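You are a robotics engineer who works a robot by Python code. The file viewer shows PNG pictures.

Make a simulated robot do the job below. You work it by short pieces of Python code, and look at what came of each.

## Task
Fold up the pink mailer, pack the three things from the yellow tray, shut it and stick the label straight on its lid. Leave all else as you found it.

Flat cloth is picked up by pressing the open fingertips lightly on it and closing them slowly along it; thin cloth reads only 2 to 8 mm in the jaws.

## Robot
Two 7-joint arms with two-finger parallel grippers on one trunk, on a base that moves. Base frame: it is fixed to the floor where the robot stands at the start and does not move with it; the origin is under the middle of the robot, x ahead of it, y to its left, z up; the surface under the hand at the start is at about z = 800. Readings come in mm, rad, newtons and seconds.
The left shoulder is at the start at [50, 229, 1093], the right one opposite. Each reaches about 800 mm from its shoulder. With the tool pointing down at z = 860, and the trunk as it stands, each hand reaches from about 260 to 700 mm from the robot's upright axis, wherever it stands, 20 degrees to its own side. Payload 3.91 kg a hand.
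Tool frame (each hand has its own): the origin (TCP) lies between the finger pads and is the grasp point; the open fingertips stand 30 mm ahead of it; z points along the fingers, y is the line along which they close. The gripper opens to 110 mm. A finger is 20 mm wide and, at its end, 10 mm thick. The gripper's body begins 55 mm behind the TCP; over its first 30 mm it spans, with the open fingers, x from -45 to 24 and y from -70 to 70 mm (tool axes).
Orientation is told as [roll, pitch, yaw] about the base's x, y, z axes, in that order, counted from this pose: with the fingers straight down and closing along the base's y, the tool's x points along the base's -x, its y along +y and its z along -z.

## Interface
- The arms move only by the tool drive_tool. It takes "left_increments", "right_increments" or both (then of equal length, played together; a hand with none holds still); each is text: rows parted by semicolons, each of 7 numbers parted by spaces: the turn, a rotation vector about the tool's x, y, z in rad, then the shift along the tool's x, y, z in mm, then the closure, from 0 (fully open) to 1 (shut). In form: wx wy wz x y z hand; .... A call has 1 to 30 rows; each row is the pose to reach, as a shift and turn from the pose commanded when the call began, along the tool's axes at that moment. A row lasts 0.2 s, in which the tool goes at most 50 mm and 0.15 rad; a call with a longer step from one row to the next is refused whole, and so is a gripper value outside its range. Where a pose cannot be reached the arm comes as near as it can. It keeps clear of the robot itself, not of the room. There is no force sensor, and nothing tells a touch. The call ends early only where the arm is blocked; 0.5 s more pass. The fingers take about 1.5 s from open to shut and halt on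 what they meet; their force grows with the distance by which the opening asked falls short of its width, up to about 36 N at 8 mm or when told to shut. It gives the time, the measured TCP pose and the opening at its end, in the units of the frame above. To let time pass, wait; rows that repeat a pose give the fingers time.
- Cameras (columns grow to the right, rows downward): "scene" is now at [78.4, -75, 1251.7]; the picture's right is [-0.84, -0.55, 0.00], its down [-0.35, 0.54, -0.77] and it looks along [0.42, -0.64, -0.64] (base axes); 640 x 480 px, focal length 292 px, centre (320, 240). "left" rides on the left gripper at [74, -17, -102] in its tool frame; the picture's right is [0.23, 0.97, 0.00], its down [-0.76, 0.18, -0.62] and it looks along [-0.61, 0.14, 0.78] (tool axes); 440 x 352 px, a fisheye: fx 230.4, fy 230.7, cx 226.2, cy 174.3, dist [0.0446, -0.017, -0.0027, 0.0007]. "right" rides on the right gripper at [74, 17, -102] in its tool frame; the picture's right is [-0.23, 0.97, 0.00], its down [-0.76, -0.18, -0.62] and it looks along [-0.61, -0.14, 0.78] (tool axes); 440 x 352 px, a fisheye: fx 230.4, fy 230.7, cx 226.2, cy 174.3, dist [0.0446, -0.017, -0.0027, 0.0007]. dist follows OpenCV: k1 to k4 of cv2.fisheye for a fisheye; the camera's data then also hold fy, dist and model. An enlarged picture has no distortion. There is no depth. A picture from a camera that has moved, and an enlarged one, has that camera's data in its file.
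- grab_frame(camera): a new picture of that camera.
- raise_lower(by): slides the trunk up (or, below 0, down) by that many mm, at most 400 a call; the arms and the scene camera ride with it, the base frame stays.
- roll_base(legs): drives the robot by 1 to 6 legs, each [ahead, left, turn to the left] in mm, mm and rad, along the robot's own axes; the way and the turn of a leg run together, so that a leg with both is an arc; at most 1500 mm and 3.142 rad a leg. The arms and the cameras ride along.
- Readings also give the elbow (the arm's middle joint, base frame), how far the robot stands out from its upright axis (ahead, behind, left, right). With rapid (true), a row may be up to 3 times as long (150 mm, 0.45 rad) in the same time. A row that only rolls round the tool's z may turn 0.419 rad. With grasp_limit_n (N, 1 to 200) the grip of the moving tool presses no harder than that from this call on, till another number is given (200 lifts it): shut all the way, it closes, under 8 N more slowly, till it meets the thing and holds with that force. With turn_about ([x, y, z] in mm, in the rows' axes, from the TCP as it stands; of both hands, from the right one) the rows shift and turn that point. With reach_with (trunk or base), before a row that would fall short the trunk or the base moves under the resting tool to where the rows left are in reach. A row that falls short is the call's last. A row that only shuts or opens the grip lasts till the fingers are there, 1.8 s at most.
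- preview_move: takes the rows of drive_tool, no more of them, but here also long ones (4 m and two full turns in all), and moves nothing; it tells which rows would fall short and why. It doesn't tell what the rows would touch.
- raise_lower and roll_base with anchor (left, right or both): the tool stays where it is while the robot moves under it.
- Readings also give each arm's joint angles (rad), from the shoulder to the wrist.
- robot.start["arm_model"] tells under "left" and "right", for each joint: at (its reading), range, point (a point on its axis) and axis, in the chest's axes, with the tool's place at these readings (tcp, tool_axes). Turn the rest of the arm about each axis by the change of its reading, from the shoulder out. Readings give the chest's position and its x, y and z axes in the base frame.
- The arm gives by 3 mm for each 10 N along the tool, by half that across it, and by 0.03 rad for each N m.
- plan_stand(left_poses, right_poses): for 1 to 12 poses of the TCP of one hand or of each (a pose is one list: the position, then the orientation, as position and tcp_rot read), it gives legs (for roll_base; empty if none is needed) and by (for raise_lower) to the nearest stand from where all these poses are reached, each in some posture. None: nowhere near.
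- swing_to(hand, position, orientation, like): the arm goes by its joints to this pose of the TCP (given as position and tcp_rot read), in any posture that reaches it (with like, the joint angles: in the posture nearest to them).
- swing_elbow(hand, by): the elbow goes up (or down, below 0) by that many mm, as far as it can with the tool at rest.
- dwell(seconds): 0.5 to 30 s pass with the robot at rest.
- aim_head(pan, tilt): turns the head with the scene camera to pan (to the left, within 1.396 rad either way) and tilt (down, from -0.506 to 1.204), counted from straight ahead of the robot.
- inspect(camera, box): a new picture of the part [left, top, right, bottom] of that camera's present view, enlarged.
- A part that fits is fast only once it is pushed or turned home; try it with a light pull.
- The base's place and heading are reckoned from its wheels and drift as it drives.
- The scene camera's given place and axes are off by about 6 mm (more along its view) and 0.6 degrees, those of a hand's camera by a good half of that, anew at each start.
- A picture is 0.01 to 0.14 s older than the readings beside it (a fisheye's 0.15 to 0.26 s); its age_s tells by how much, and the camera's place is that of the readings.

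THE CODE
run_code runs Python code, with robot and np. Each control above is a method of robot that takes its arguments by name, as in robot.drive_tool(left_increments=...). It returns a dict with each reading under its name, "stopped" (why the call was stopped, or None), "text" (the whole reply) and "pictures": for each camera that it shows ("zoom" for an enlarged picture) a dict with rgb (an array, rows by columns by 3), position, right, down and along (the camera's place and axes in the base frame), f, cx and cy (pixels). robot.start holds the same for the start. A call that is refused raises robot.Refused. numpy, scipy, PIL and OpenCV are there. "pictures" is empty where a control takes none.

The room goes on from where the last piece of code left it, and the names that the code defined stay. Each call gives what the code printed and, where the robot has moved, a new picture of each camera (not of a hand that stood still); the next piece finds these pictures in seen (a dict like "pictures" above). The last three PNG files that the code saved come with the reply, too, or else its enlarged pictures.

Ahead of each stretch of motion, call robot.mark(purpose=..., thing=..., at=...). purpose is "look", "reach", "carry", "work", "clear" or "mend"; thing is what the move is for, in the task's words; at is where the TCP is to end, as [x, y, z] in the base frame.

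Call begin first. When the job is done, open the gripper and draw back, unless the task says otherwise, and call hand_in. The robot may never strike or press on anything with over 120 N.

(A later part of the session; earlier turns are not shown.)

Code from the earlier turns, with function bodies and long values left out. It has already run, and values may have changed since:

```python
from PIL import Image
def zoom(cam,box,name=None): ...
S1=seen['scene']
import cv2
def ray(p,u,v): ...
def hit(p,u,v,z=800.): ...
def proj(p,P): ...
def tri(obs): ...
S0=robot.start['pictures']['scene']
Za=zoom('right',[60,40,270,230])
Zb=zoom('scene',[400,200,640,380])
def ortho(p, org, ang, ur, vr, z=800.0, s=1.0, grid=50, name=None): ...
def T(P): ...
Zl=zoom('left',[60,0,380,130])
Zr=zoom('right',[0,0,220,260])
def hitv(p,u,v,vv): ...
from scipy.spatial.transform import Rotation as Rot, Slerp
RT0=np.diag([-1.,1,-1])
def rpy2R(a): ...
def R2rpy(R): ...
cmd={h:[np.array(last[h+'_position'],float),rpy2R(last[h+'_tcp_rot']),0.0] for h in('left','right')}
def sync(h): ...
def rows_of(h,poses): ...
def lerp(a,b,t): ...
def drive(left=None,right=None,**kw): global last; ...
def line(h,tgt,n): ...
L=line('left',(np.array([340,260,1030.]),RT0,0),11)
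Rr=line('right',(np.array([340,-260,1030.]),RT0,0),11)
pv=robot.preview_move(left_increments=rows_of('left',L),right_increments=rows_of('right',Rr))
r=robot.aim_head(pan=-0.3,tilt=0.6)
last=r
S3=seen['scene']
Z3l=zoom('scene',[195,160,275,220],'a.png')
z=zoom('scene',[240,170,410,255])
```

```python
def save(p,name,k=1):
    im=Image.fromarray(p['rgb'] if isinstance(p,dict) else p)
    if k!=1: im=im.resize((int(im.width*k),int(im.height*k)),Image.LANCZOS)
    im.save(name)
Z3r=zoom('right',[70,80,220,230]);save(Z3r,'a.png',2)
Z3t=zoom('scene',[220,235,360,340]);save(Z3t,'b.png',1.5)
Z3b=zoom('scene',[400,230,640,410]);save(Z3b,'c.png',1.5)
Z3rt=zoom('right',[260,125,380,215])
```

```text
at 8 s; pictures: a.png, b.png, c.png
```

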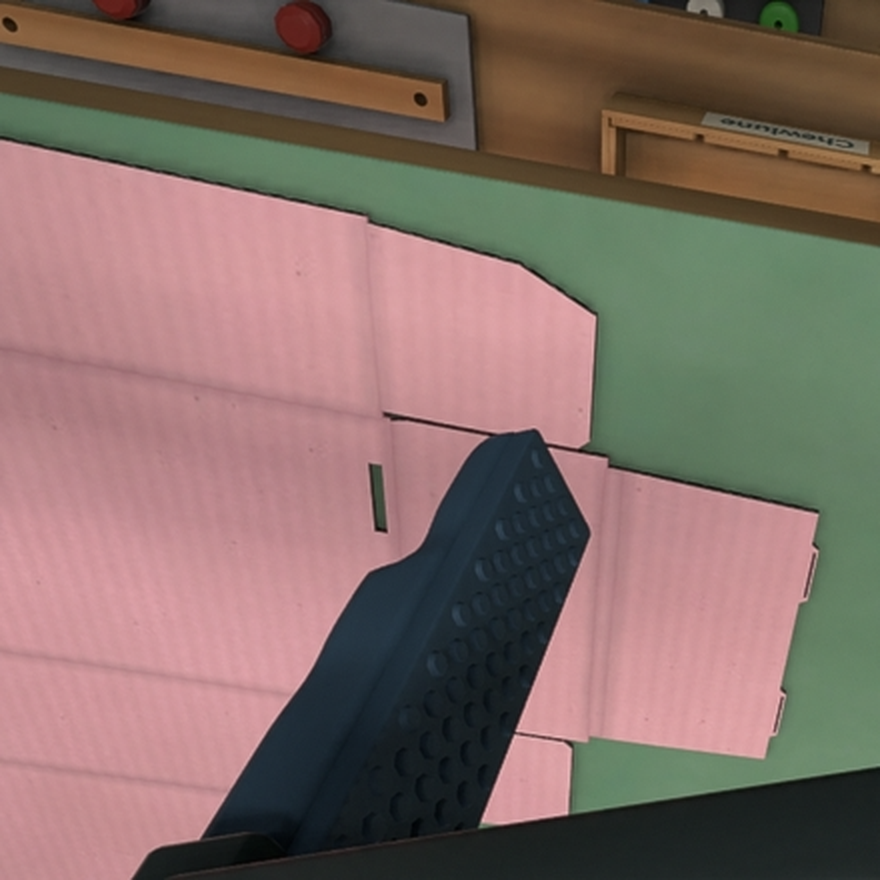

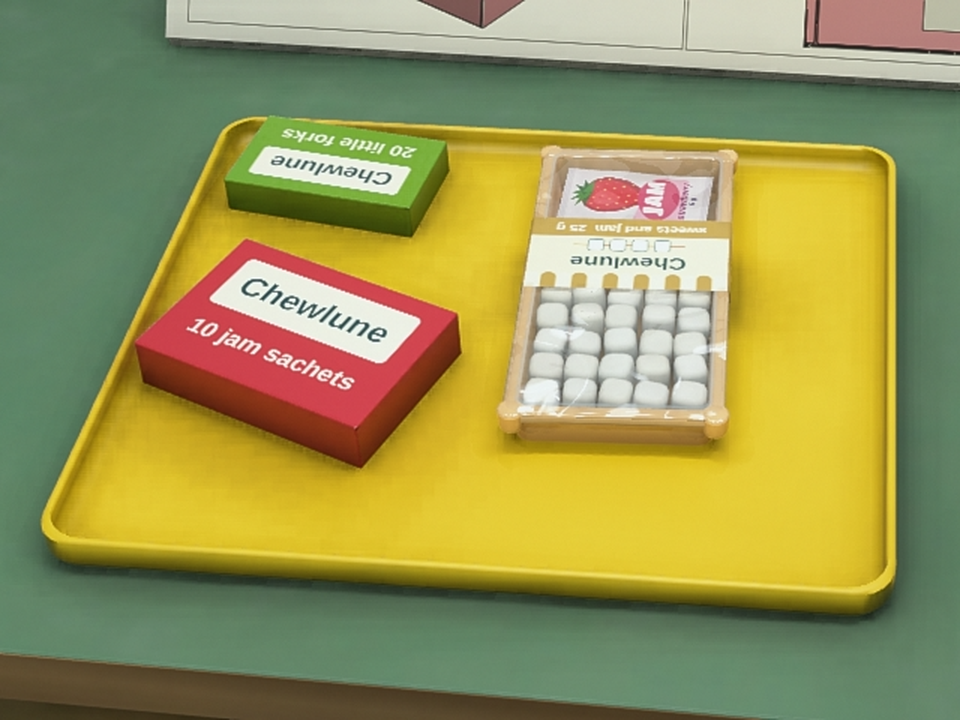

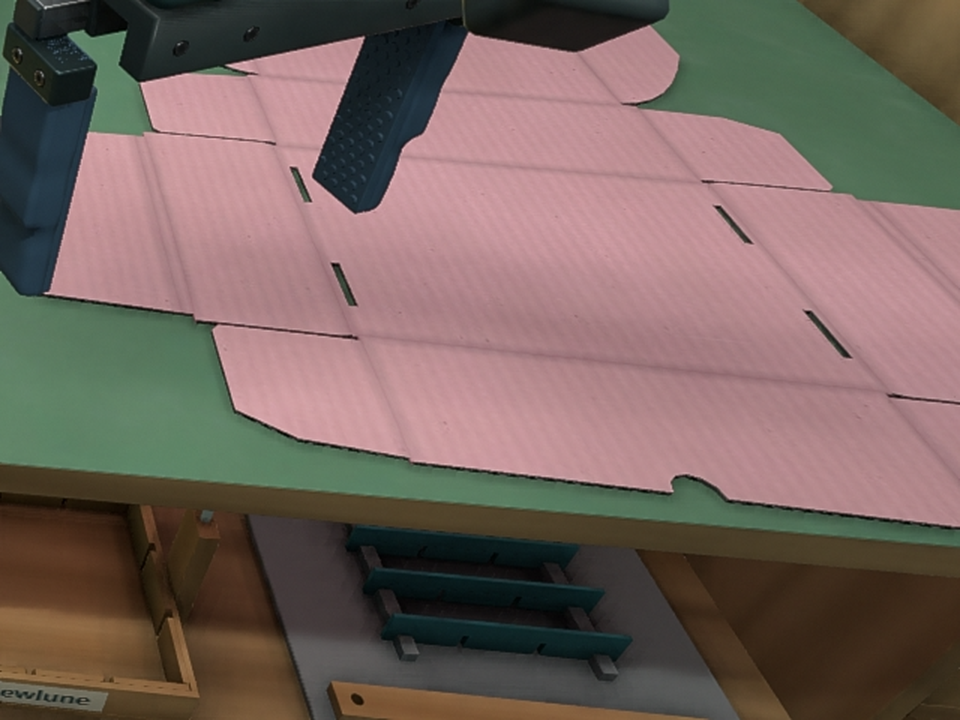

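```python
def px(a,k): return ((a[0]+.5)/k-.5,(a[1]+.5)/k-.5)
for a,b,c in [((744,510),(378,498),(344,284)),((812,297),(367,217),(411,461)),((772,447),(385,413),(357,336))]:
    X,e=tri([(Za,*px(a,2)),(Z3r,*px(b,2))]);print(X.round(1),np.round(e,1),T(X).round(0),hit(Z3b,*px(c,1.5),X[2]).round(0))
print('edge R',[T(hit(Z3r,*px(a,2),800)).round(0) for a in [(0,93),(879,246)]])
print('edge S',[T(hit(S3,*a,800)).round(0) for a in [(28,315),(639,364)]])
for z in (850,860,870):print('label',[T(hit(Z3l,*a,z)).round(0) for a in [(159,256),(349,264),(266,144)]])
print('disp base',T(hit(Z3l,178,383,800)).round(0))
print('board',[T(hit(S3,*a,800)).round(0) for a in [(244,241),(399,250)]])
```

```text
[ 450.5 -489.5  796.1] [0.8 0.8] [ 609. -268.  796.] [ 439. -502.  796.]
[ 352.3 -437.1  794.7] [0.5 0.5] [ 498. -259.  795.] [ 340. -450.  795.]
[ 418.1 -468.   795.8] [1. 1.] [ 570. -261.  796.] [ 408. -482.  796.]
edge R [array([ 476., -357.,  800.]), array([ 475., -100.,  800.])]
edge S [array([455., 657., 800.]), array([ 474., -491.,  800.])]
label [array([956., 464., 850.]), array([957., 384., 850.]), array([1075.,  464.,  850.])]
label [array([936., 453., 860.]), array([937., 375., 860.]), array([1052.,  453.,  860.])]
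label [array([915., 442., 870.]), array([917., 366., 870.]), array([1029.,  442.,  870.])]
disp base [940. 459. 800.]
board [array([761., 307., 800.]), array([ 766., -117.,  800.])]
at 8 s; pictures: none, as the robot has not moved
```

```python
robot.mark(purpose='reach',thing='pink mailer',at=[140,-705,1030])
r=robot.roll_base(legs=[[5,-342,-0.41]]);last=r;print(r['text'])
r=robot.aim_head(pan=0,tilt=0.85);last=r
sync('left');sync('right')
```

```text
clock: 11.7
left_position: [354.5, -224.6, 1029.9]
left_tcp_rot: [0.001, 0.001, -0.396]
left_gripper_width: 110.0
left_joint angles: [1.785, 1.15, -1.346, 2.173, 1.892, -1.862, 1.08]
left_elbow: [309.6, 61.9, 1129.1]
right_position: [150.8, -705.0, 1027.8]
right_tcp_rot: [-0.002, 0.002, -0.396]
right_gripper_width: 110.0
right_joint angles: [1.658, 1.136, -1.201, 2.182, 1.871, -1.913, 1.105]
right_elbow: [-74.5, -870.2, 1114.0]
trunk travel left (down, up): [-313.0, 190.0]
robot x, y, heading: [-59.3, -330.9, -0.398]
stands out: [387.0, 295.0, 568.0, 569.0]
chest position: [-61.6, -332.9, 1092.8]
chest axes: [[0.9222, -0.3867, 0.0], [0.3867, 0.9222, 0.0007], [-0.0003, -0.0006, 1.0]]
head pan, tilt: [-0.3, 0.599]
at 13 s; pictures: scene, right, left
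```

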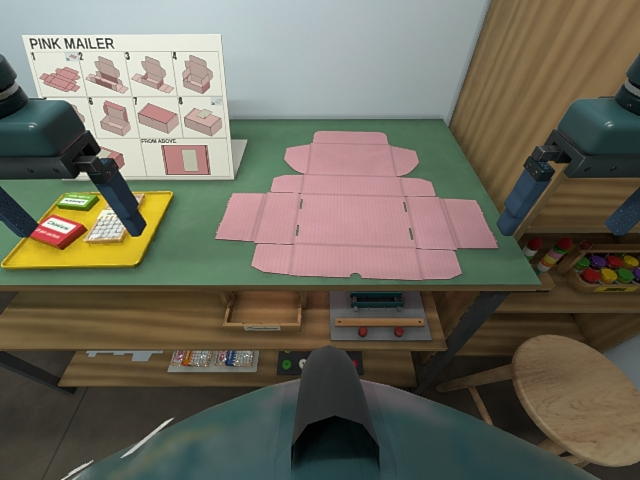

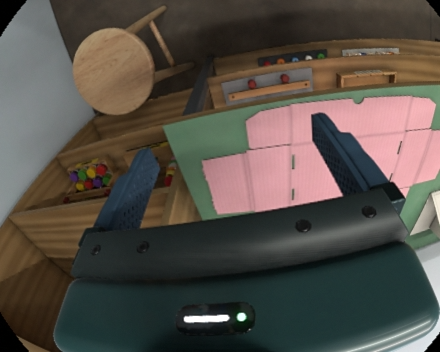

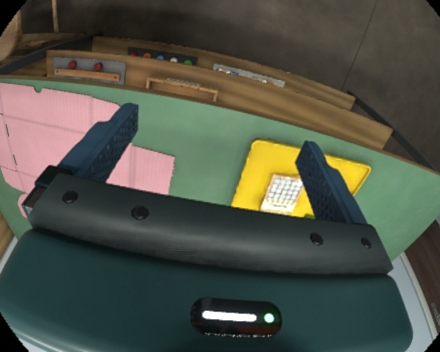

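```python
WO=np.array([-59.3,-330.9,0]);WA=-0.398
WR=Rot.from_euler('z',WA).as_matrix()
def toW(P): return (np.asarray(P,float)-WO)@WR
def toB(P): return np.asarray(P,float)@WR.T+WO
def picW(p):
    q=dict(p);q['position']=toW(p['position'])
    for k in('right','down','along'): q[k]=np.asarray(p[k])@WR
    return q
def zw(cam,box,name=None,k=1):
    p=picW(zoom(cam,box));p['cam']=cam
    if name: save(p,name,k)
    return p
S4=picW(seen['scene']);R4=picW(seen['right']);L4=picW(seen['left'])
print(S4['position'],S4['along'],S4['right'])
print({h:toW(last[h+'_position']) for h in('left','right')})
A1=zw('scene',[205,165,365,285],'a.png',2)
A2=zw('scene',[350,165,510,285],'b.png',2)
A3=zw('scene',[270,110,430,230],'c.png',2)
B1=zw('right',[190,80,330,220]);B2=zw('right',[320,70,440,190]);C1=zw('left',[0,70,180,200])
```

```text
[ 110.33807528   -2.0997959  1238.5       ] [ 6.61481811e-01 -4.62005453e-04 -7.50000000e-01] [-6.67978956e-04 -1.00002268e+00  0.00000000e+00]
{'left': array([ 339.15216136,  259.96655832, 1029.7       ]), 'right': array([ 338.88491647, -260.84467291, 1029.        ])}
at 13 s; pictures: a.png, b.png, c.png
```

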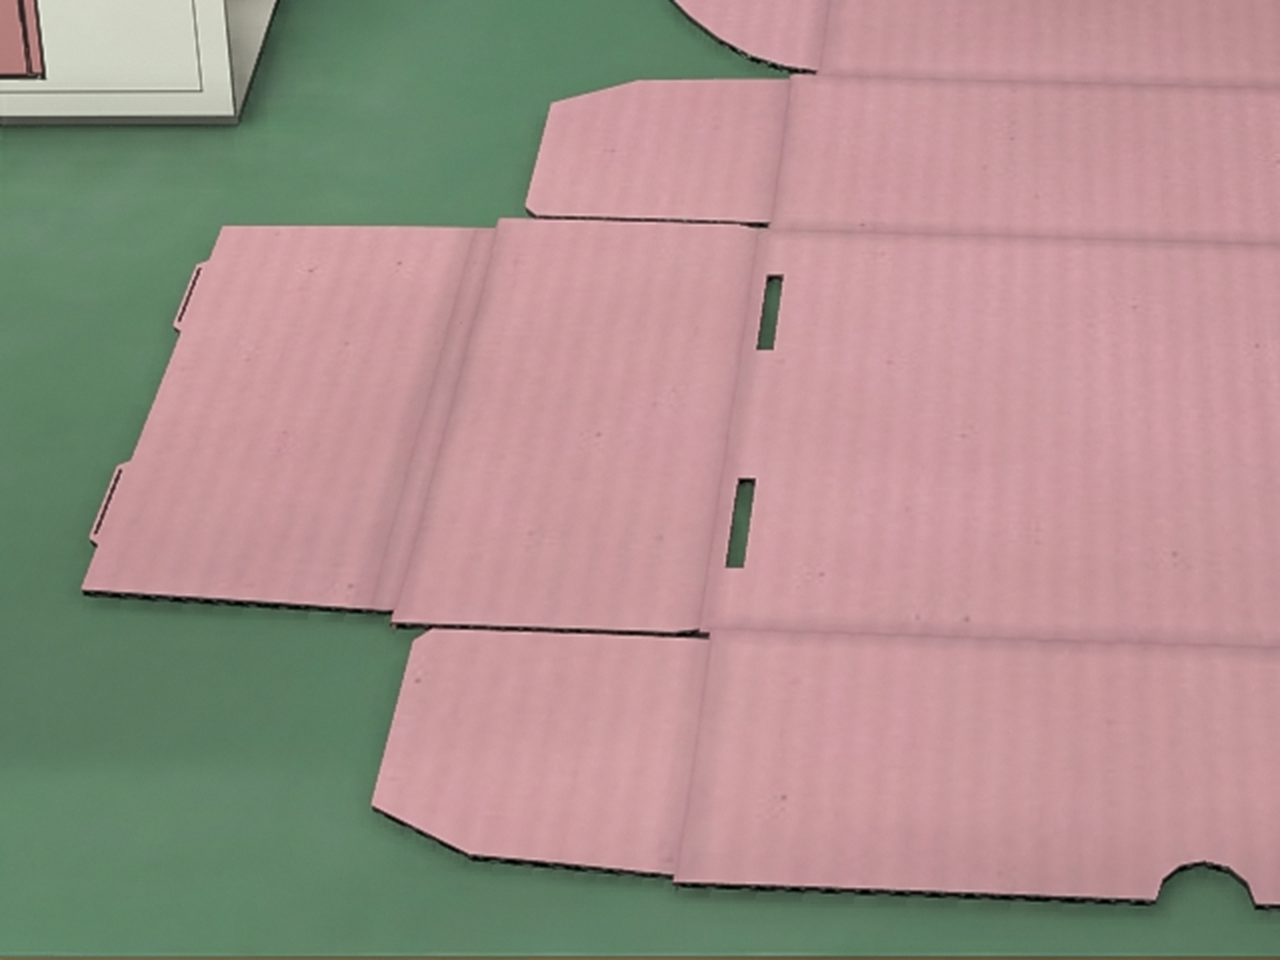

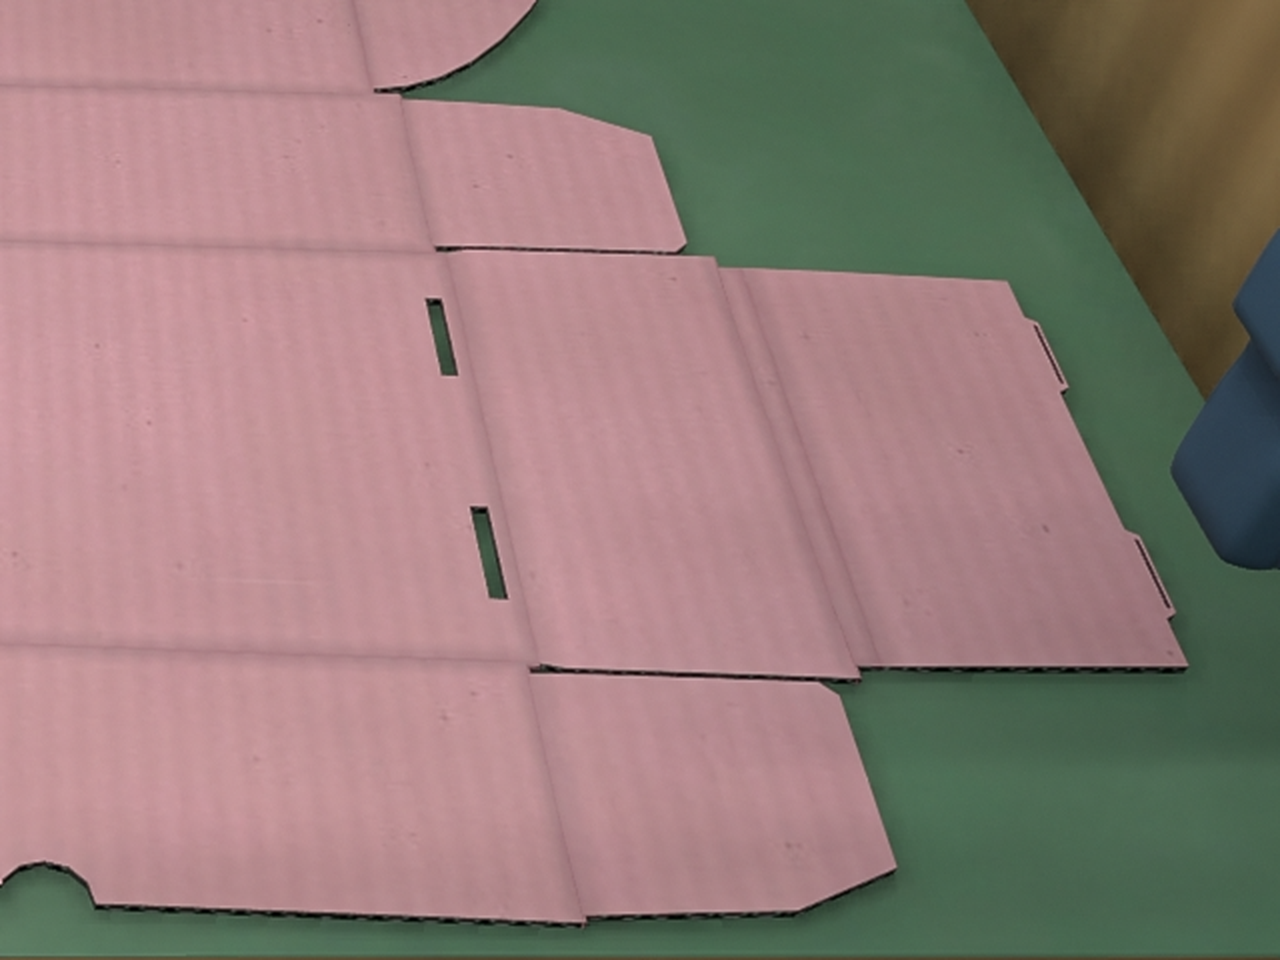

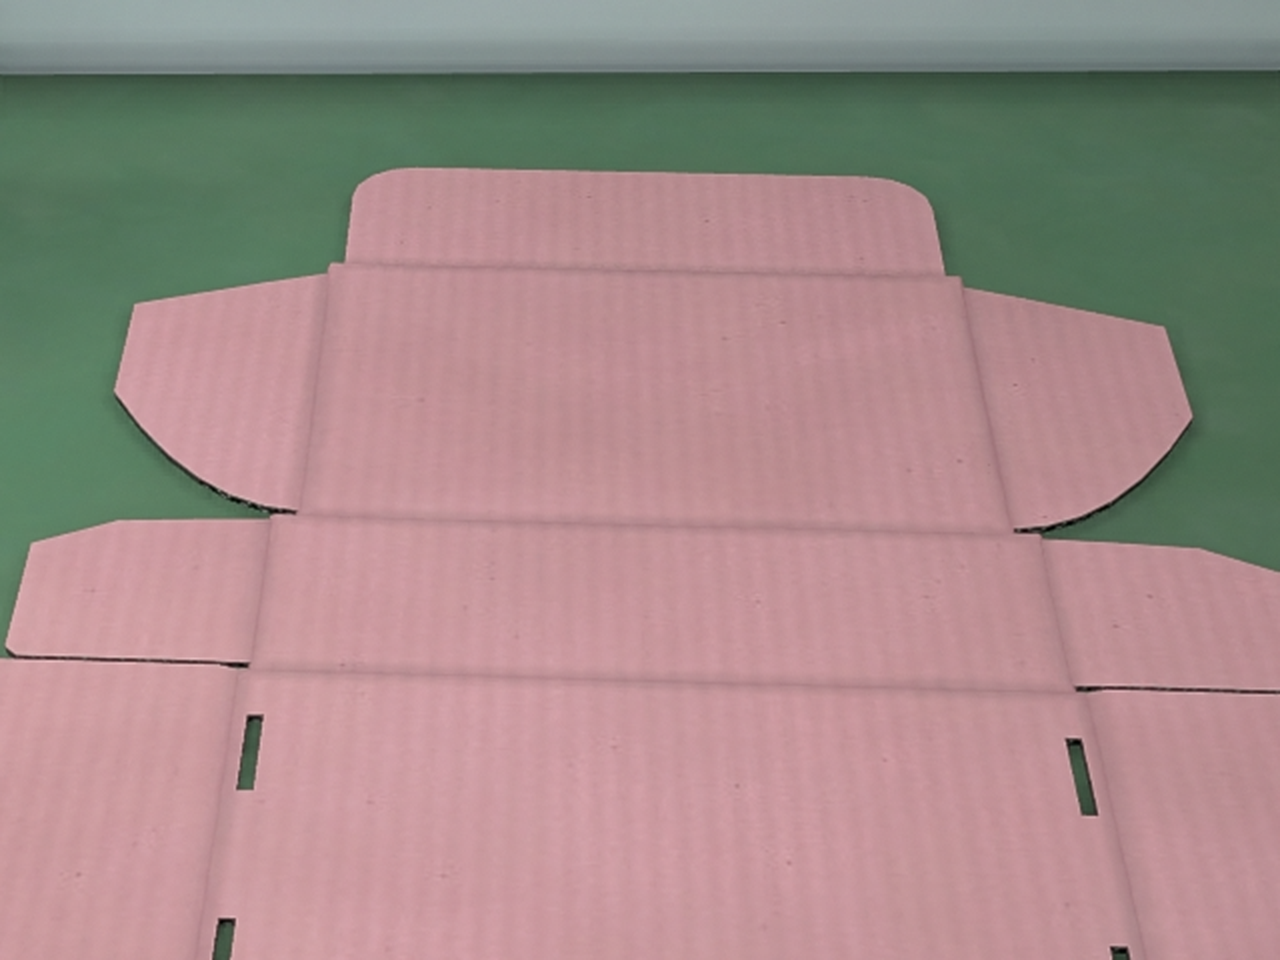

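```python
save(B1,'a.png',2);save(B2,'b.png',2);save(C1,'c.png',2)
```

```text
at 13 s; pictures: a.png, b.png, c.png
```

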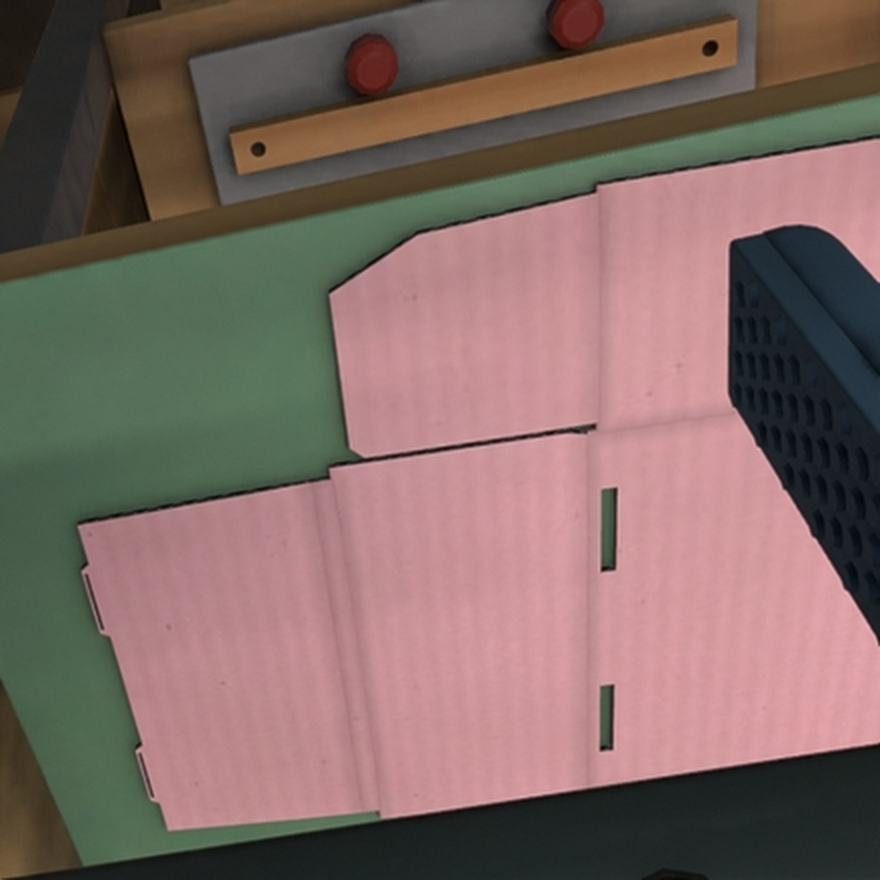

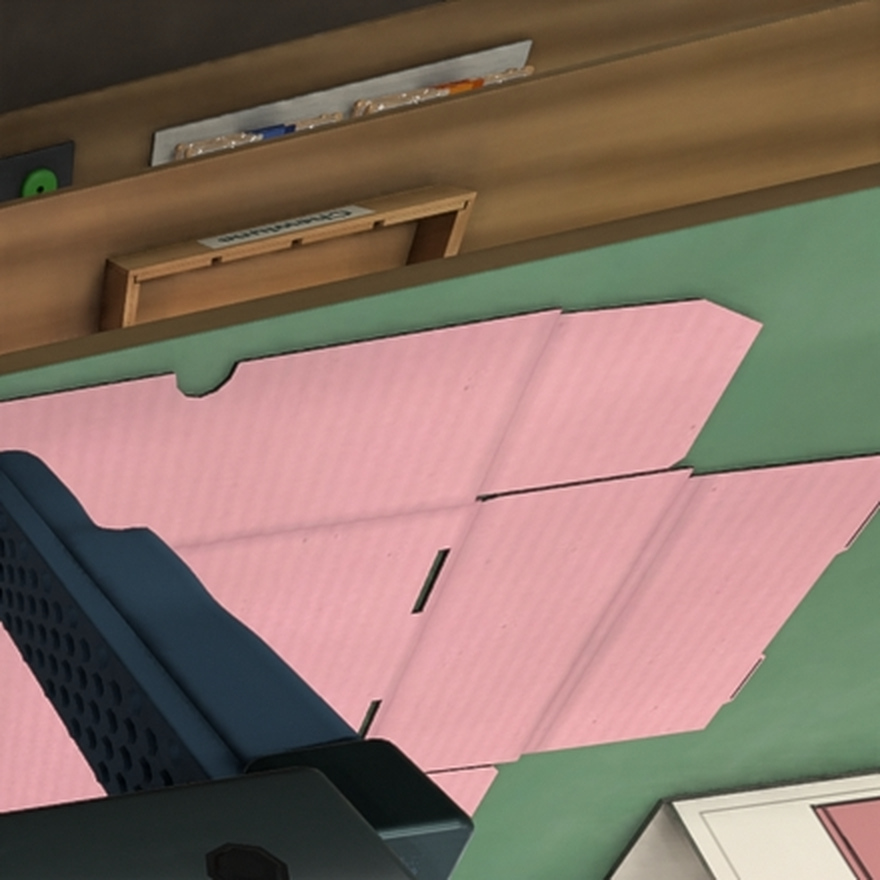

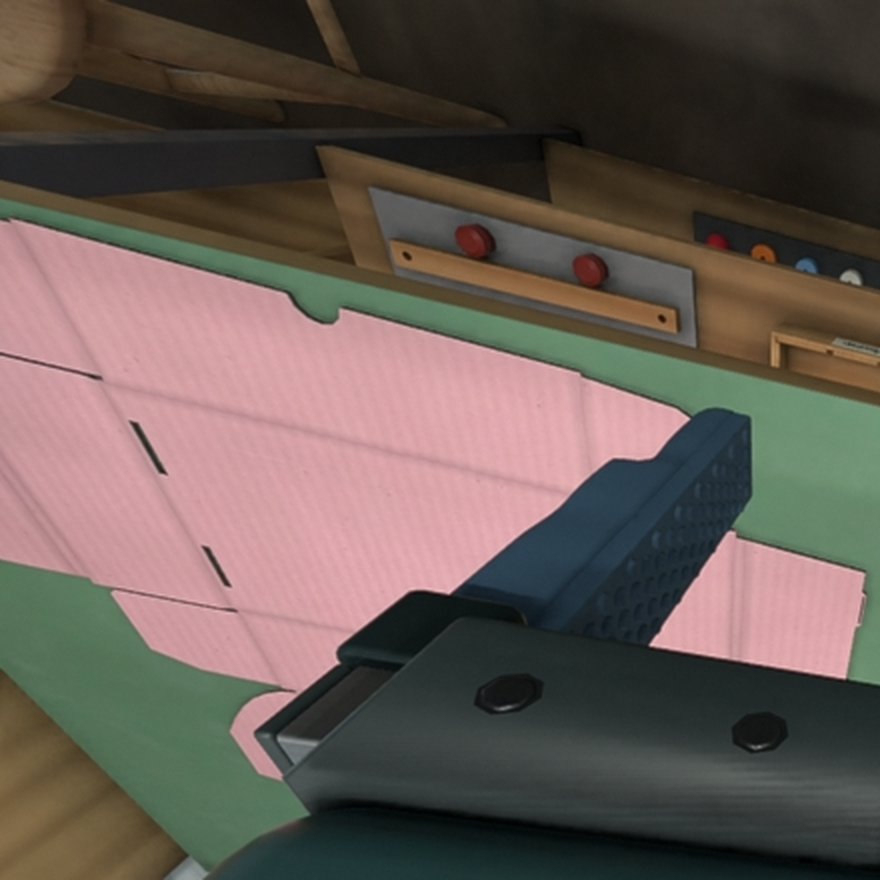

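```python
from scipy.optimize import least_squares
for p,c in((Za,'right'),(Z3r,'right'),(Zb,'scene'),(Z3b,'scene')): p['cam']=c
OLD={'Za':(picW(Za),2),'Z3r':(picW(Z3r),2),'Zb':(picW(Zb),1),'Z3b':(picW(Z3b),1.5)}
NEW={'A1':(A1,2),'A2':(A2,2),'B1':(B1,2),'B2':(B2,2),'C1':(C1,2)}
F={'FL':dict(A1=(674,881),B2=(560,310),C1=(582,373),Za=(812,297),Z3r=(367,217),Z3b=(411,461),Zb=(319,406)),
'FR':dict(A2=(585,921),B1=(597,185),C1=(10,220),Za=(246,156)),
'sNL':dict(A1=(741,523),B2=(431,581),Za=(744,510),Z3r=(378,498),Zb=(276,286),Z3b=(344,284)),
'sFL':dict(A1=(770,312),Za=(711,626),Zb=(246,216),Z3b=(301,185)),
'sNR':dict(A2=(489,553),B1=(609,530),C1=(148,447),Za=(291,417),Zb=(620,333),Z3b=(828,334)),
'sFR':dict(A2=(442,337),B1=(607,718),C1=(216,566),Za=(311,553),Zb=(553,254),Z3b=(733,224)),
'iNL':dict(A1=(82,591),C1=(865,572),Z3r=(819,513),Zb=(62,284)),
'iNR':dict(A2=(1187,666),B1=(79,523)),'iFR':dict(A2=(1007,281),B1=(168,830)),
'iFL':dict(A1=(222,226),B2=(704,729),Z3r=(766,758),Zb=(50,172)),
'eR':dict(A2=(896,868),B1=(330,293),Za=(61,158)),
'eL':dict(A1=(372,804),B2=(762,324),Z3r=(596,315),Z3b=(235,410),Zb=(198,369))}
def corr(p,c):
    # c: shift (right,down,along) and rotation vector in the camera's axes
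    M=np.stack([p['right'],p['down'],p['along']],1);U,_,Vt=np.linalg.svd(M);M=U@Vt
    q=dict(p);q['position']=p['position']+M@c[:3];M2=M@Rot.from_rotvec(c[3:]).as_matrix()
    q['right'],q['down'],q['along']=M2.T;return q
def poseW(h,r=None):
    r=r or last
    return toW(r[h+'_position']),WR.T@rpy2R(r[h+'_tcp_rot'])
pl,Rl=poseW('left');pr,Rr_=poseW('right')
FIX=[(B1,px((732,243),2),pr+Rr_@[10,55,30],3),(B1,px((730,402),2),pr+Rr_@[-10,55,30],3),
     (C1,px((750,417),2),pl+Rl@[10,-55,30],3),(C1,px((751,496),2),pl+Rl@[-10,-55,30],3)]
for p,uv,X,_ in FIX: print(uv,proj(p,X))
names=list(F)
def unpack(x): return dict(scene=x[0:6],left=x[6:12],right=x[12:18]),x[18],x[19:22],x[22:].reshape(-1,2)
def res(x):
    C,z,o,XY=unpack(x);out=[]
    for n,xy in zip(names,XY):
        X=np.array([*xy,z])
        for k,uv in F[n].items():
            p,s=(OLD.get(k) or NEW.get(k))
            Xx=Rot.from_euler('z',o[2]).apply(X)+[o[0],o[1],0] if k in OLD else X
            q=corr(p,C[p['cam']]);d=np.linalg.norm(Xx-q['position'])
            out+=list((proj(q,Xx)-px(uv,s))/p['f']*d/0.7)
    for p,uv,X,sg in FIX:
        q=corr(p,C[p['cam']]);d=np.linalg.norm(X-q['position']);out+=list((proj(q,X)-uv)/p['f']*d/1.0)
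    out+=list(C['scene']/[4,4,7,.007,.007,.007])+list(C['left']/[2.5,2.5,4,.004,.004,.004])+list(C['right']/[2.5,2.5,4,.004,.004,.004])
    out+=list(o/[15,15,.02])
    return np.array(out)
x0=np.r_[np.zeros(18),800,0,0,0,np.array([hit(NEW[list(F[n])[0]][0],*px(list(F[n].values())[0],2))[:2] for n in names]).ravel()]
sol=least_squares(res,x0,x_scale=np.r_[[1,1,1,.002,.002,.002]*3,1,1,1,.002,np.ones(24)]);CAL,zt,o,XY=unpack(sol.x)
np.set_printoptions(precision=3,suppress=True,linewidth=150)
print(CAL,zt,o,np.sqrt(np.mean(sol.fun**2)));print(dict(zip(names,XY.round(1).tolist())))
print(np.sqrt(np.diag(np.linalg.inv(sol.jac.T@sol.jac)))[:24])
```

```text
(365.75, 121.25) [351.45925362 107.4333311 ]
(364.75, 200.75) [351.52948798 190.55247077]
(374.75, 208.25) [388.24708401 217.69203376]
(375.25, 247.75) [388.00042934 257.46734583]
{'scene': array([-2.881, -0.168,  7.852,  0.005, -0.003,  0.004]), 'left': array([ 5.093,  4.043,  0.609,  0.004,  0.005, -0.003]), 'right': array([-4.422, -0.465, -3.687,  0.004, -0.001, -0.003])} 798.2370001593323 [-1.662 -0.649 -0.004] 0.6350635481384564
{'FL': [418.9, 58.2], 'FR': [406.9, -179.5], 'sNL': [529.5, 48.7], 'sFL': [611.4, 44.6], 'sNR': [517.8, -182.0], 'sFR': [599.6, -186.0], 'iNL': [507.3, 212.5], 'iNR': [479.3, -342.4], 'iFR': [621.9, -349.7], 'iFL': [649.4, 205.3], 'eR': [420.5, -253.0], 'eL': [439.7, 129.5]}
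[0.971 1.316 1.324 0.002 0.001 0.001 0.695 0.77  1.564 0.002 0.002 0.002 0.643 0.704 1.232 0.002 0.001 0.001 1.22  0.585 0.906 0.001 0.819 0.659]
at 13 s; pictures: none, as the robot has not moved
```

```python
def mont(ps,name,k=1,cols=2):
    ims=[np.array(Image.fromarray(p['rgb'] if isinstance(p,dict) else p).resize((int((p['rgb'] if isinstance(p,dict) else p).shape[1]*k),int((p['rgb'] if isinstance(p,dict) else p).shape[0]*k)),Image.LANCZOS)) for p in ps]
    while len(ims)%cols: ims.append(ims[0]*0)
    Image.fromarray(np.vstack([np.hstack(ims[i:i+cols]) for i in range(0,len(ims),cols)])).save(name)
def marks(p,pts,col=(255,255,0)):
    im=p['rgb'].copy()
    for P in pts:
        uv=proj(p,P)
        if np.all(np.isfinite(uv)): cv2.circle(im,(int(round(uv[0]*8)),int(round(uv[1]*8))),12,col,-1,cv2.LINE_AA,3)
    return im
def tips(p,R,w=110): return [p+R@[x,s*w/2,30] for s in(1,-1) for x in(10,-10)]
G=[zw('right',[115,135,185,205]),zw('right',[285,100,355,170]),zw('left',[90,90,160,160]),zw('left',[275,130,345,200])]
mont([marks(corr(g,CAL[g['cam']]),tips(*poseW(g['cam']))) for g in G],'a.png',1)
H=[zw('scene',[95,185,175,245]),zw('scene',[475,185,555,245]),zw('scene',[0,185,80,245]),zw('scene',[560,185,640,245])]
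mont([marks(corr(g,CAL['scene']),tips(pl,Rl)+tips(pr,Rr_)) for g in H],'b.png',1)
```

```text
at 13 s; pictures: a.png, b.png
```

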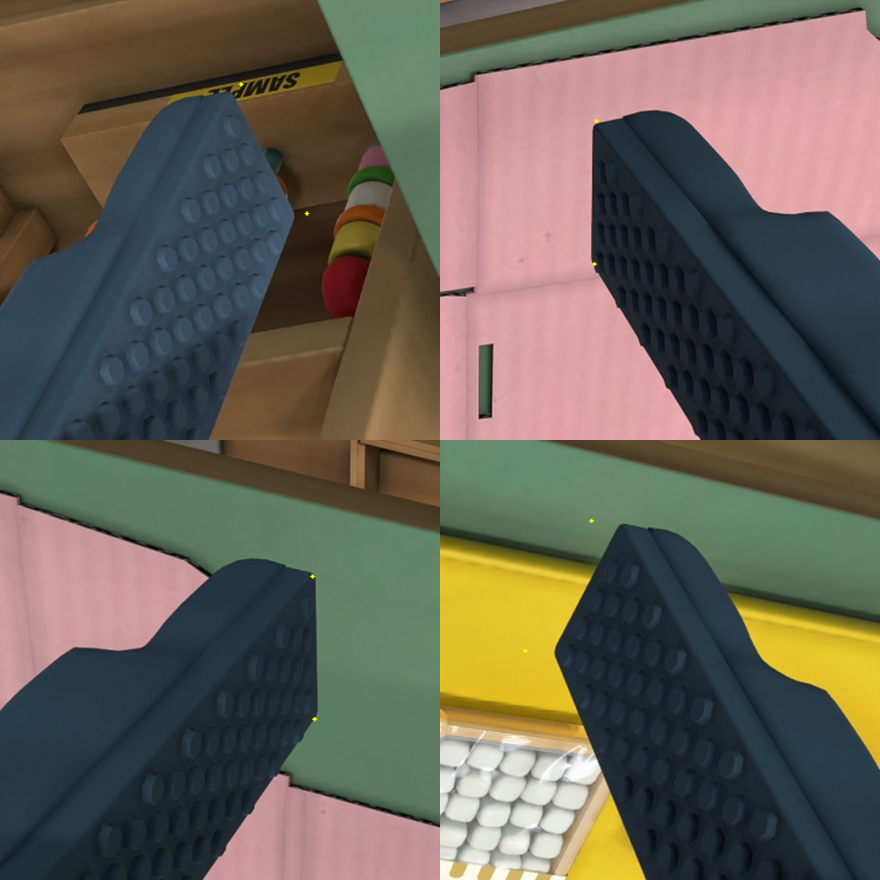

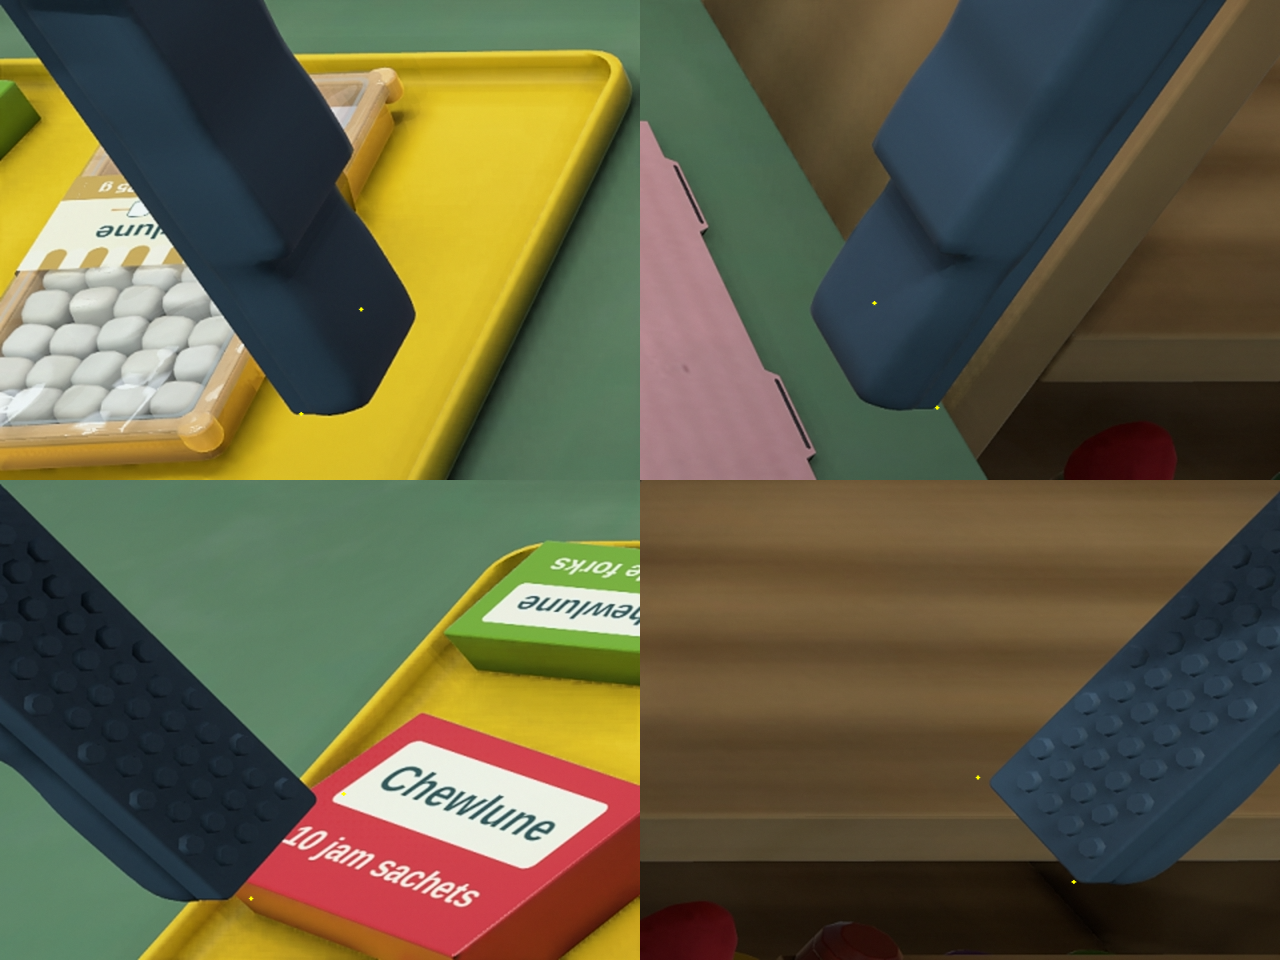

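```python
FT=[(G[0],'right',10,-1,(232,92)),(G[0],'right',-10,-1,(294,214)),(G[1],'right',10,1,(155,123)),(G[1],'right',-10,1,(152,265)),
(G[2],'left',10,-1,(315,136)),(G[2],'left',-10,-1,(318,276)),(G[3],'left',10,1,(182,83)),(G[3],'left',-10,1,(114,213)),
(H[0],'left',10,-1,(297,412)),(H[1],'right',10,1,(296,408)),(H[2],'left',10,1,(232,419)),(H[2],'left',-10,1,(318,319)),(H[3],'right',10,-1,(438,402)),(H[3],'right',-10,-1,(349,304))]
FIX=[];PW={'left':(pl,Rl),'right':(pr,Rr_)}
def res2(x):
    out=list(res(x[:-3]));C=unpack(x[:-3])[0];hw,tz,fx=x[-3:]
    for p,h,xx,s,uv in FT:
        X=PW[h][0]+PW[h][1]@[xx*fx,s*hw,tz];q=corr(p,C[p['cam']]);d=np.linalg.norm(X-q['position'])
        out+=list((proj(q,X)-uv)/p['f']*d/(0.8 if p['cam']=='scene' else 0.4))
    return np.array(out+[(tz-30)/1.0,(fx-1)/.05])
sol2=least_squares(res2,np.r_[sol.x,56,30,1],x_scale=np.r_[[1,1,1,.002,.002,.002]*3,1,1,1,.002,np.ones(24),1,1,.05]);CAL,zt,o,XY=unpack(sol2.x[:-3])
print(CAL,zt,o,sol2.x[-3:],np.sqrt(np.mean(sol2.fun**2)));print(dict(zip(names,XY.round(1).tolist())))
PF=dict(zip(names,XY))
def cw(p,cam): 
    q=corr(picW(p),CAL[cam]);q['cam']=cam;return q
def zc(cam,box,name=None,k=1):
    p=cw(zoom(cam,box),cam)
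    if name: save(p,name,k)
    return p
bc=(PF['sNL']+PF['sFL']+PF['sNR']+PF['sFR'])/4;dv=PF['iNL']+PF['iFL']-PF['iNR']-PF['iFR'];ba=np.arctan2(-dv[0],dv[1]);print(bc,ba)
def toBox(P,c=None,a=None):
    c=bc if c is None else c;a=ba if a is None else a
    return Rot.from_euler('z',-a).apply(np.asarray(P)-[c[0],c[1],0])
def m(p,uv,k=2): return toBox(hit(corr(p,CAL['scene']),*px(uv,k),zt))[:2].round(1)
for n,p,uv in [('frontwall corner',A1,(674,881)),('ear top',A1,(468,853)),('ear out',A1,(372,804)),('ear out2',A1,(413,640)),('ear slit',A1,(430,629)),('crease NL',A1,(709,632)),('side crease N',A1,(701,629)),('outer corner N',A1,(392,623)),('strip N',A1,(374,606)),('inner N',A1,(82,591)),('tab',A1,(90,540)),('tab',A1,(117,465)),('outer corner F',A1,(499,219)),('strip F',A1,(476,228)),('crease FL',A1,(768,227)),('backwall corner',A1,(791,75)),('bear',A1,(551,103)),('slot',A1,(726,567)),('slot',A1,(755,479)),
 ('lid BL',A3,(298,514)),('lid FL',A3,(330,263)),('lid FR',A3,(961,277)),('lid BR',A3,(1013,533)),('wing',A3,(134,304)),('wing',A3,(114,389)),('wing0',A3,(327,274)),('wingarc',A3,(170,455)),('wingarc',A3,(230,497)),('flap0',A3,(346,262)),('flap',A3,(352,197)),('flap end',A3,(410,168)),('flap end',A3,(860,177)),('notch',A1,(1157,901)),('notch',A1,(1204,861))]:
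    print(n,m(p,uv))
Sc=corr(S4,CAL['scene'])
print('edge',[hit(Sc,*a,zt-2).round(0) for a in [(0,285),(320,284.5),(541,284)]],'far',[hit(Sc,*a,zt-2).round(0) for a in [(443,119),(233,180),(172,192),(138,267)]])
```

```text
{'scene': array([-2.863, -1.058,  8.971,  0.004, -0.002,  0.004]), 'left': array([ 3.482,  3.786,  2.893,  0.004,  0.002, -0.003]), 'right': array([-3.491, -0.734, -3.898,  0.003, -0.002, -0.002])} 799.5356693977109 [-2.11   0.682 -0.004] [55.622 29.552  0.965] 0.6751980910608139
{'FL': [419.0, 57.4], 'FR': [406.9, -179.3], 'sNL': [529.2, 47.8], 'sFL': [610.9, 43.5], 'sNR': [517.3, -182.2], 'sFR': [598.7, -186.3], 'iNL': [507.1, 210.9], 'iNR': [478.7, -341.8], 'iFR': [620.9, -349.3], 'iFL': [648.8, 203.7], 'eR': [420.1, -252.8], 'eL': [439.8, 128.4]}
[564.001 -69.282] -0.05088027942606069
frontwall corner [-151.7  119. ]
ear top [-146.2  166.6]
ear out [-133.5  191.2]
ear out2 [-83.6 191.3]
ear slit [-79.9 187.8]
crease NL [-77.8 119.2]
side crease N [-76.9 121.3]
outer corner N [-78.4 197.6]
strip N [-73.  203.1]
inner N [-71.3 277.1]
tab [-53.9 280. ]
tab [-27.  280.6]
outer corner F [ 77.6 197.4]
strip F [ 73.3 203.4]
crease FL [ 77.4 119. ]
backwall corner [151.1 118.6]
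bear [133.7 190.9]
slot [-56.1 117.3]
slot [-24.8 112.9]
lid BL [151.9 110.2]
lid FL [300.2 110.5]
lid FR [ 299.8 -110.3]
lid BR [ 151.4 -109.8]
wing [270.6 176.2]
wing [218.3 176.3]
wing0 [292.9 111. ]
wingarc [181.7 153.6]
wingarc [159.9 132.2]
flap0 [301.1 104.9]
flap [346.3 105.6]
flap end [368.4  85.3]
flap end [368.3 -80.9]
notch [-152.2   11. ]
notch [-140.9    0.2]
edge [array([402., 567., 798.]), array([400.,   2., 798.]), array([ 398., -385.,  798.])] far [array([1011., -386.,  798.]), array([702., 214., 798.]), array([657., 348., 798.]), array([440., 338., 798.])]
at 13 s; pictures: none, as the robot has not moved
```

```python
from scipy.interpolate import PchipInterpolator
D=np.radians
def ori(yaw=0,fwd=0,side=0,spin=0):
    return (Rot.from_euler('z',D(yaw))*Rot.from_euler('y',-D(fwd))*Rot.from_euler('x',D(side))*Rot.from_euler('z',D(spin))).as_matrix()@RT0
def cl(w): return 1-w/110.
def TP(P,R,w,off=(0,0,30)):  # pose with tool point off at P
    return (np.asarray(P,float)-R@np.asarray(off,float),R,cl(w))
def curW(h): return (toW(cmd[h][0]),WR.T@cmd[h][1],cmd[h][2])
def pB(ps): return [(toB(p),WR@R,g) for p,R,g in ps] if ps else None
def cost(a,b,v,w): return max(np.linalg.norm(a[0]-b[0])/v,Rot.from_matrix(a[1].T@b[1]).magnitude()/w,abs(a[2]-b[2])/0.14,1e-3)
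def path(h,wps,v=38,w=0.12,n=None,start=None,ease=(1,1)):
    # wps: poses in W; an optional 4th entry is the speed (mm per row) of the leg that ends there
    P=[start or curW(h)]+[x[:3] for x in wps]
    s=np.r_[0,np.cumsum([cost(P[i],P[i+1],(wps[i][3] if len(wps[i])>3 else v),w) for i in range(len(wps))])]
    if len(P)>2: f=PchipInterpolator(s,np.array([p[0] for p in P]))
    else: f=lambda t:P[0][0]+(P[1][0]-P[0][0])*t/s[-1]
    sl=Slerp(s,Rot.from_matrix([p[1] for p in P]))
    N=n or int(np.ceil(s[-1]+0.7*sum(ease)))
    while True:
        wt=np.ones(N)
        if N>2:
            if ease[0]: wt[0]=.5
            if ease[1]: wt[-1]=.5
        t=np.minimum(np.cumsum(wt)/wt.sum()*s[-1],s[-1])
        out=[(np.array(f(x)),sl(x).as_matrix(),float(np.interp(x,s,[p[2] for p in P]))) for x in t]
        q=[P[0]]+out
        if all(np.linalg.norm(a[0]-b[0])<49 and Rot.from_matrix(a[1].T@b[1]).magnitude()<0.147 for a,b in zip(q,q[1:])): return out
        N+=1
def both(lw,rw,**k):
    L=path('left',lw,**k);R=path('right',rw,**k)
    while len(L)!=len(R):
        n=max(len(L),len(R));L=path('left',lw,**{**k,'n':n});R=path('right',rw,**{**k,'n':n})
    return L,R
def prev(L=None,R=None):
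    n=max(len(L or []),len(R or []));idx=np.unique(np.linspace(0,n-1,min(n,30)).round().astype(int))
    a={h+'_increments':rows_of(h,pB([s[min(i,len(s)-1)] for i in idx])) for h,s in(('left',L),('right',R)) if s}
    t=robot.preview_move(**a)['text'];print('preview',n,'rows:',t);return t.strip()=='every row is in reach'
def rep(hs=('left','right')):
    for h in hs:
        p,R=poseW(h);c=curW(h)
        print(h,'tcp',p.round(1),'tip',(p+30*R[:,2]).round(1),'err',(p-c[0]).round(1),'rot err',Rot.from_matrix(R@c[1].T).as_rotvec().round(3),'w',last[h+'_gripper_width'],'q',last[h+'_joint angles'],'elbow',toW(last[h+'_elbow']).round(0))
    print('clock',last['clock'],'chest',toW(last['chest position']).round(1))
def go(L=None,R=None,**kw):
    r=drive(pB(L),pB(R),**kw);rep([h for h,s in(('left',L),('right',R)) if s])
    extra=[l for l in r['text'].split('\n') if not any(l.startswith(k) for k in('clock','left_','right_','left joints','right joints','trunk','robot x','stands','chest','head'))]
    if extra: print(extra)
    return r
def mark(purpose,thing,pose): robot.mark(purpose=purpose,thing=thing,at=[float(round(x,1)) for x in toB(pose[0])])
def gboxes(h,w):
    s=1 if h=='right' else -1;b={}
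    for k,n in((1,'+'),(-1,'-')):
        b['tip'+n]=((-10,10),sorted((k*w/2,k*(w/2+10))),(6,30));b['fin'+n]=((-11,11),sorted((k*w/2,k*(w/2+15))),(-56,6))
    b['rail']=((-22,24),(-68,68),(-72,-55));b['body']=((-45,24),(-62,62),(-108,-68))
    b['cam']=((66,108),sorted((s*-3,s*43)),(-140,-94));b['strut']=((24,70),sorted((0,s*25)),(-140,-112))
    b['wrist']=((-42,42),(-42,42),(-235,-108));return b
def wire(p,h,pose,w,im=None):
    im=p['rgb'].copy() if im is None else im
    for n,(xs,ys,zs) in gboxes(h,w).items():
        V=np.array([[x,y,z] for x in xs for y in ys for z in zs]);uv=proj(p,pose[0]+V@pose[1].T)
        for i in range(8):
            for j in(1,2,4):
                if not i&j and np.all(np.isfinite(uv[[i,i|j]])): cv2.line(im,tuple(np.round(uv[i]).astype(int)),tuple(np.round(uv[i|j]).astype(int)),(255,255,0),1)
    return im
def big(p,k):
    q=dict(p);q['rgb']=cv2.resize(p['rgb'],None,fx=k,fy=k,interpolation=cv2.INTER_CUBIC);q['f']=p['f']*k;q['cx']=(p['cx']+.5)*k-.5;q['cy']=(p['cy']+.5)*k-.5
    if 'fy' in p:q['fy']=p['fy']*k
    return q
save(wire(big(corr(S3,CAL['scene']),2.5),'right',(np.array([339.8,-260.2,1028.4]),RT0),110)[100:800,900:1600],'a.png')
save(wire(big(corr(S0,CAL['scene']),2.5),'right',(np.array([330.6,-472.6,1041.9]),RT0),110)[0:550,600:1150],'b.png')
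save(wire(big(corr(S1,CAL['scene']),2.5),'left',(np.array([415.2,-32.2,1026]),RT0),110)[100:800,350:1000],'c.png')
```

```text
at 13 s; pictures: a.png, b.png, c.png
```

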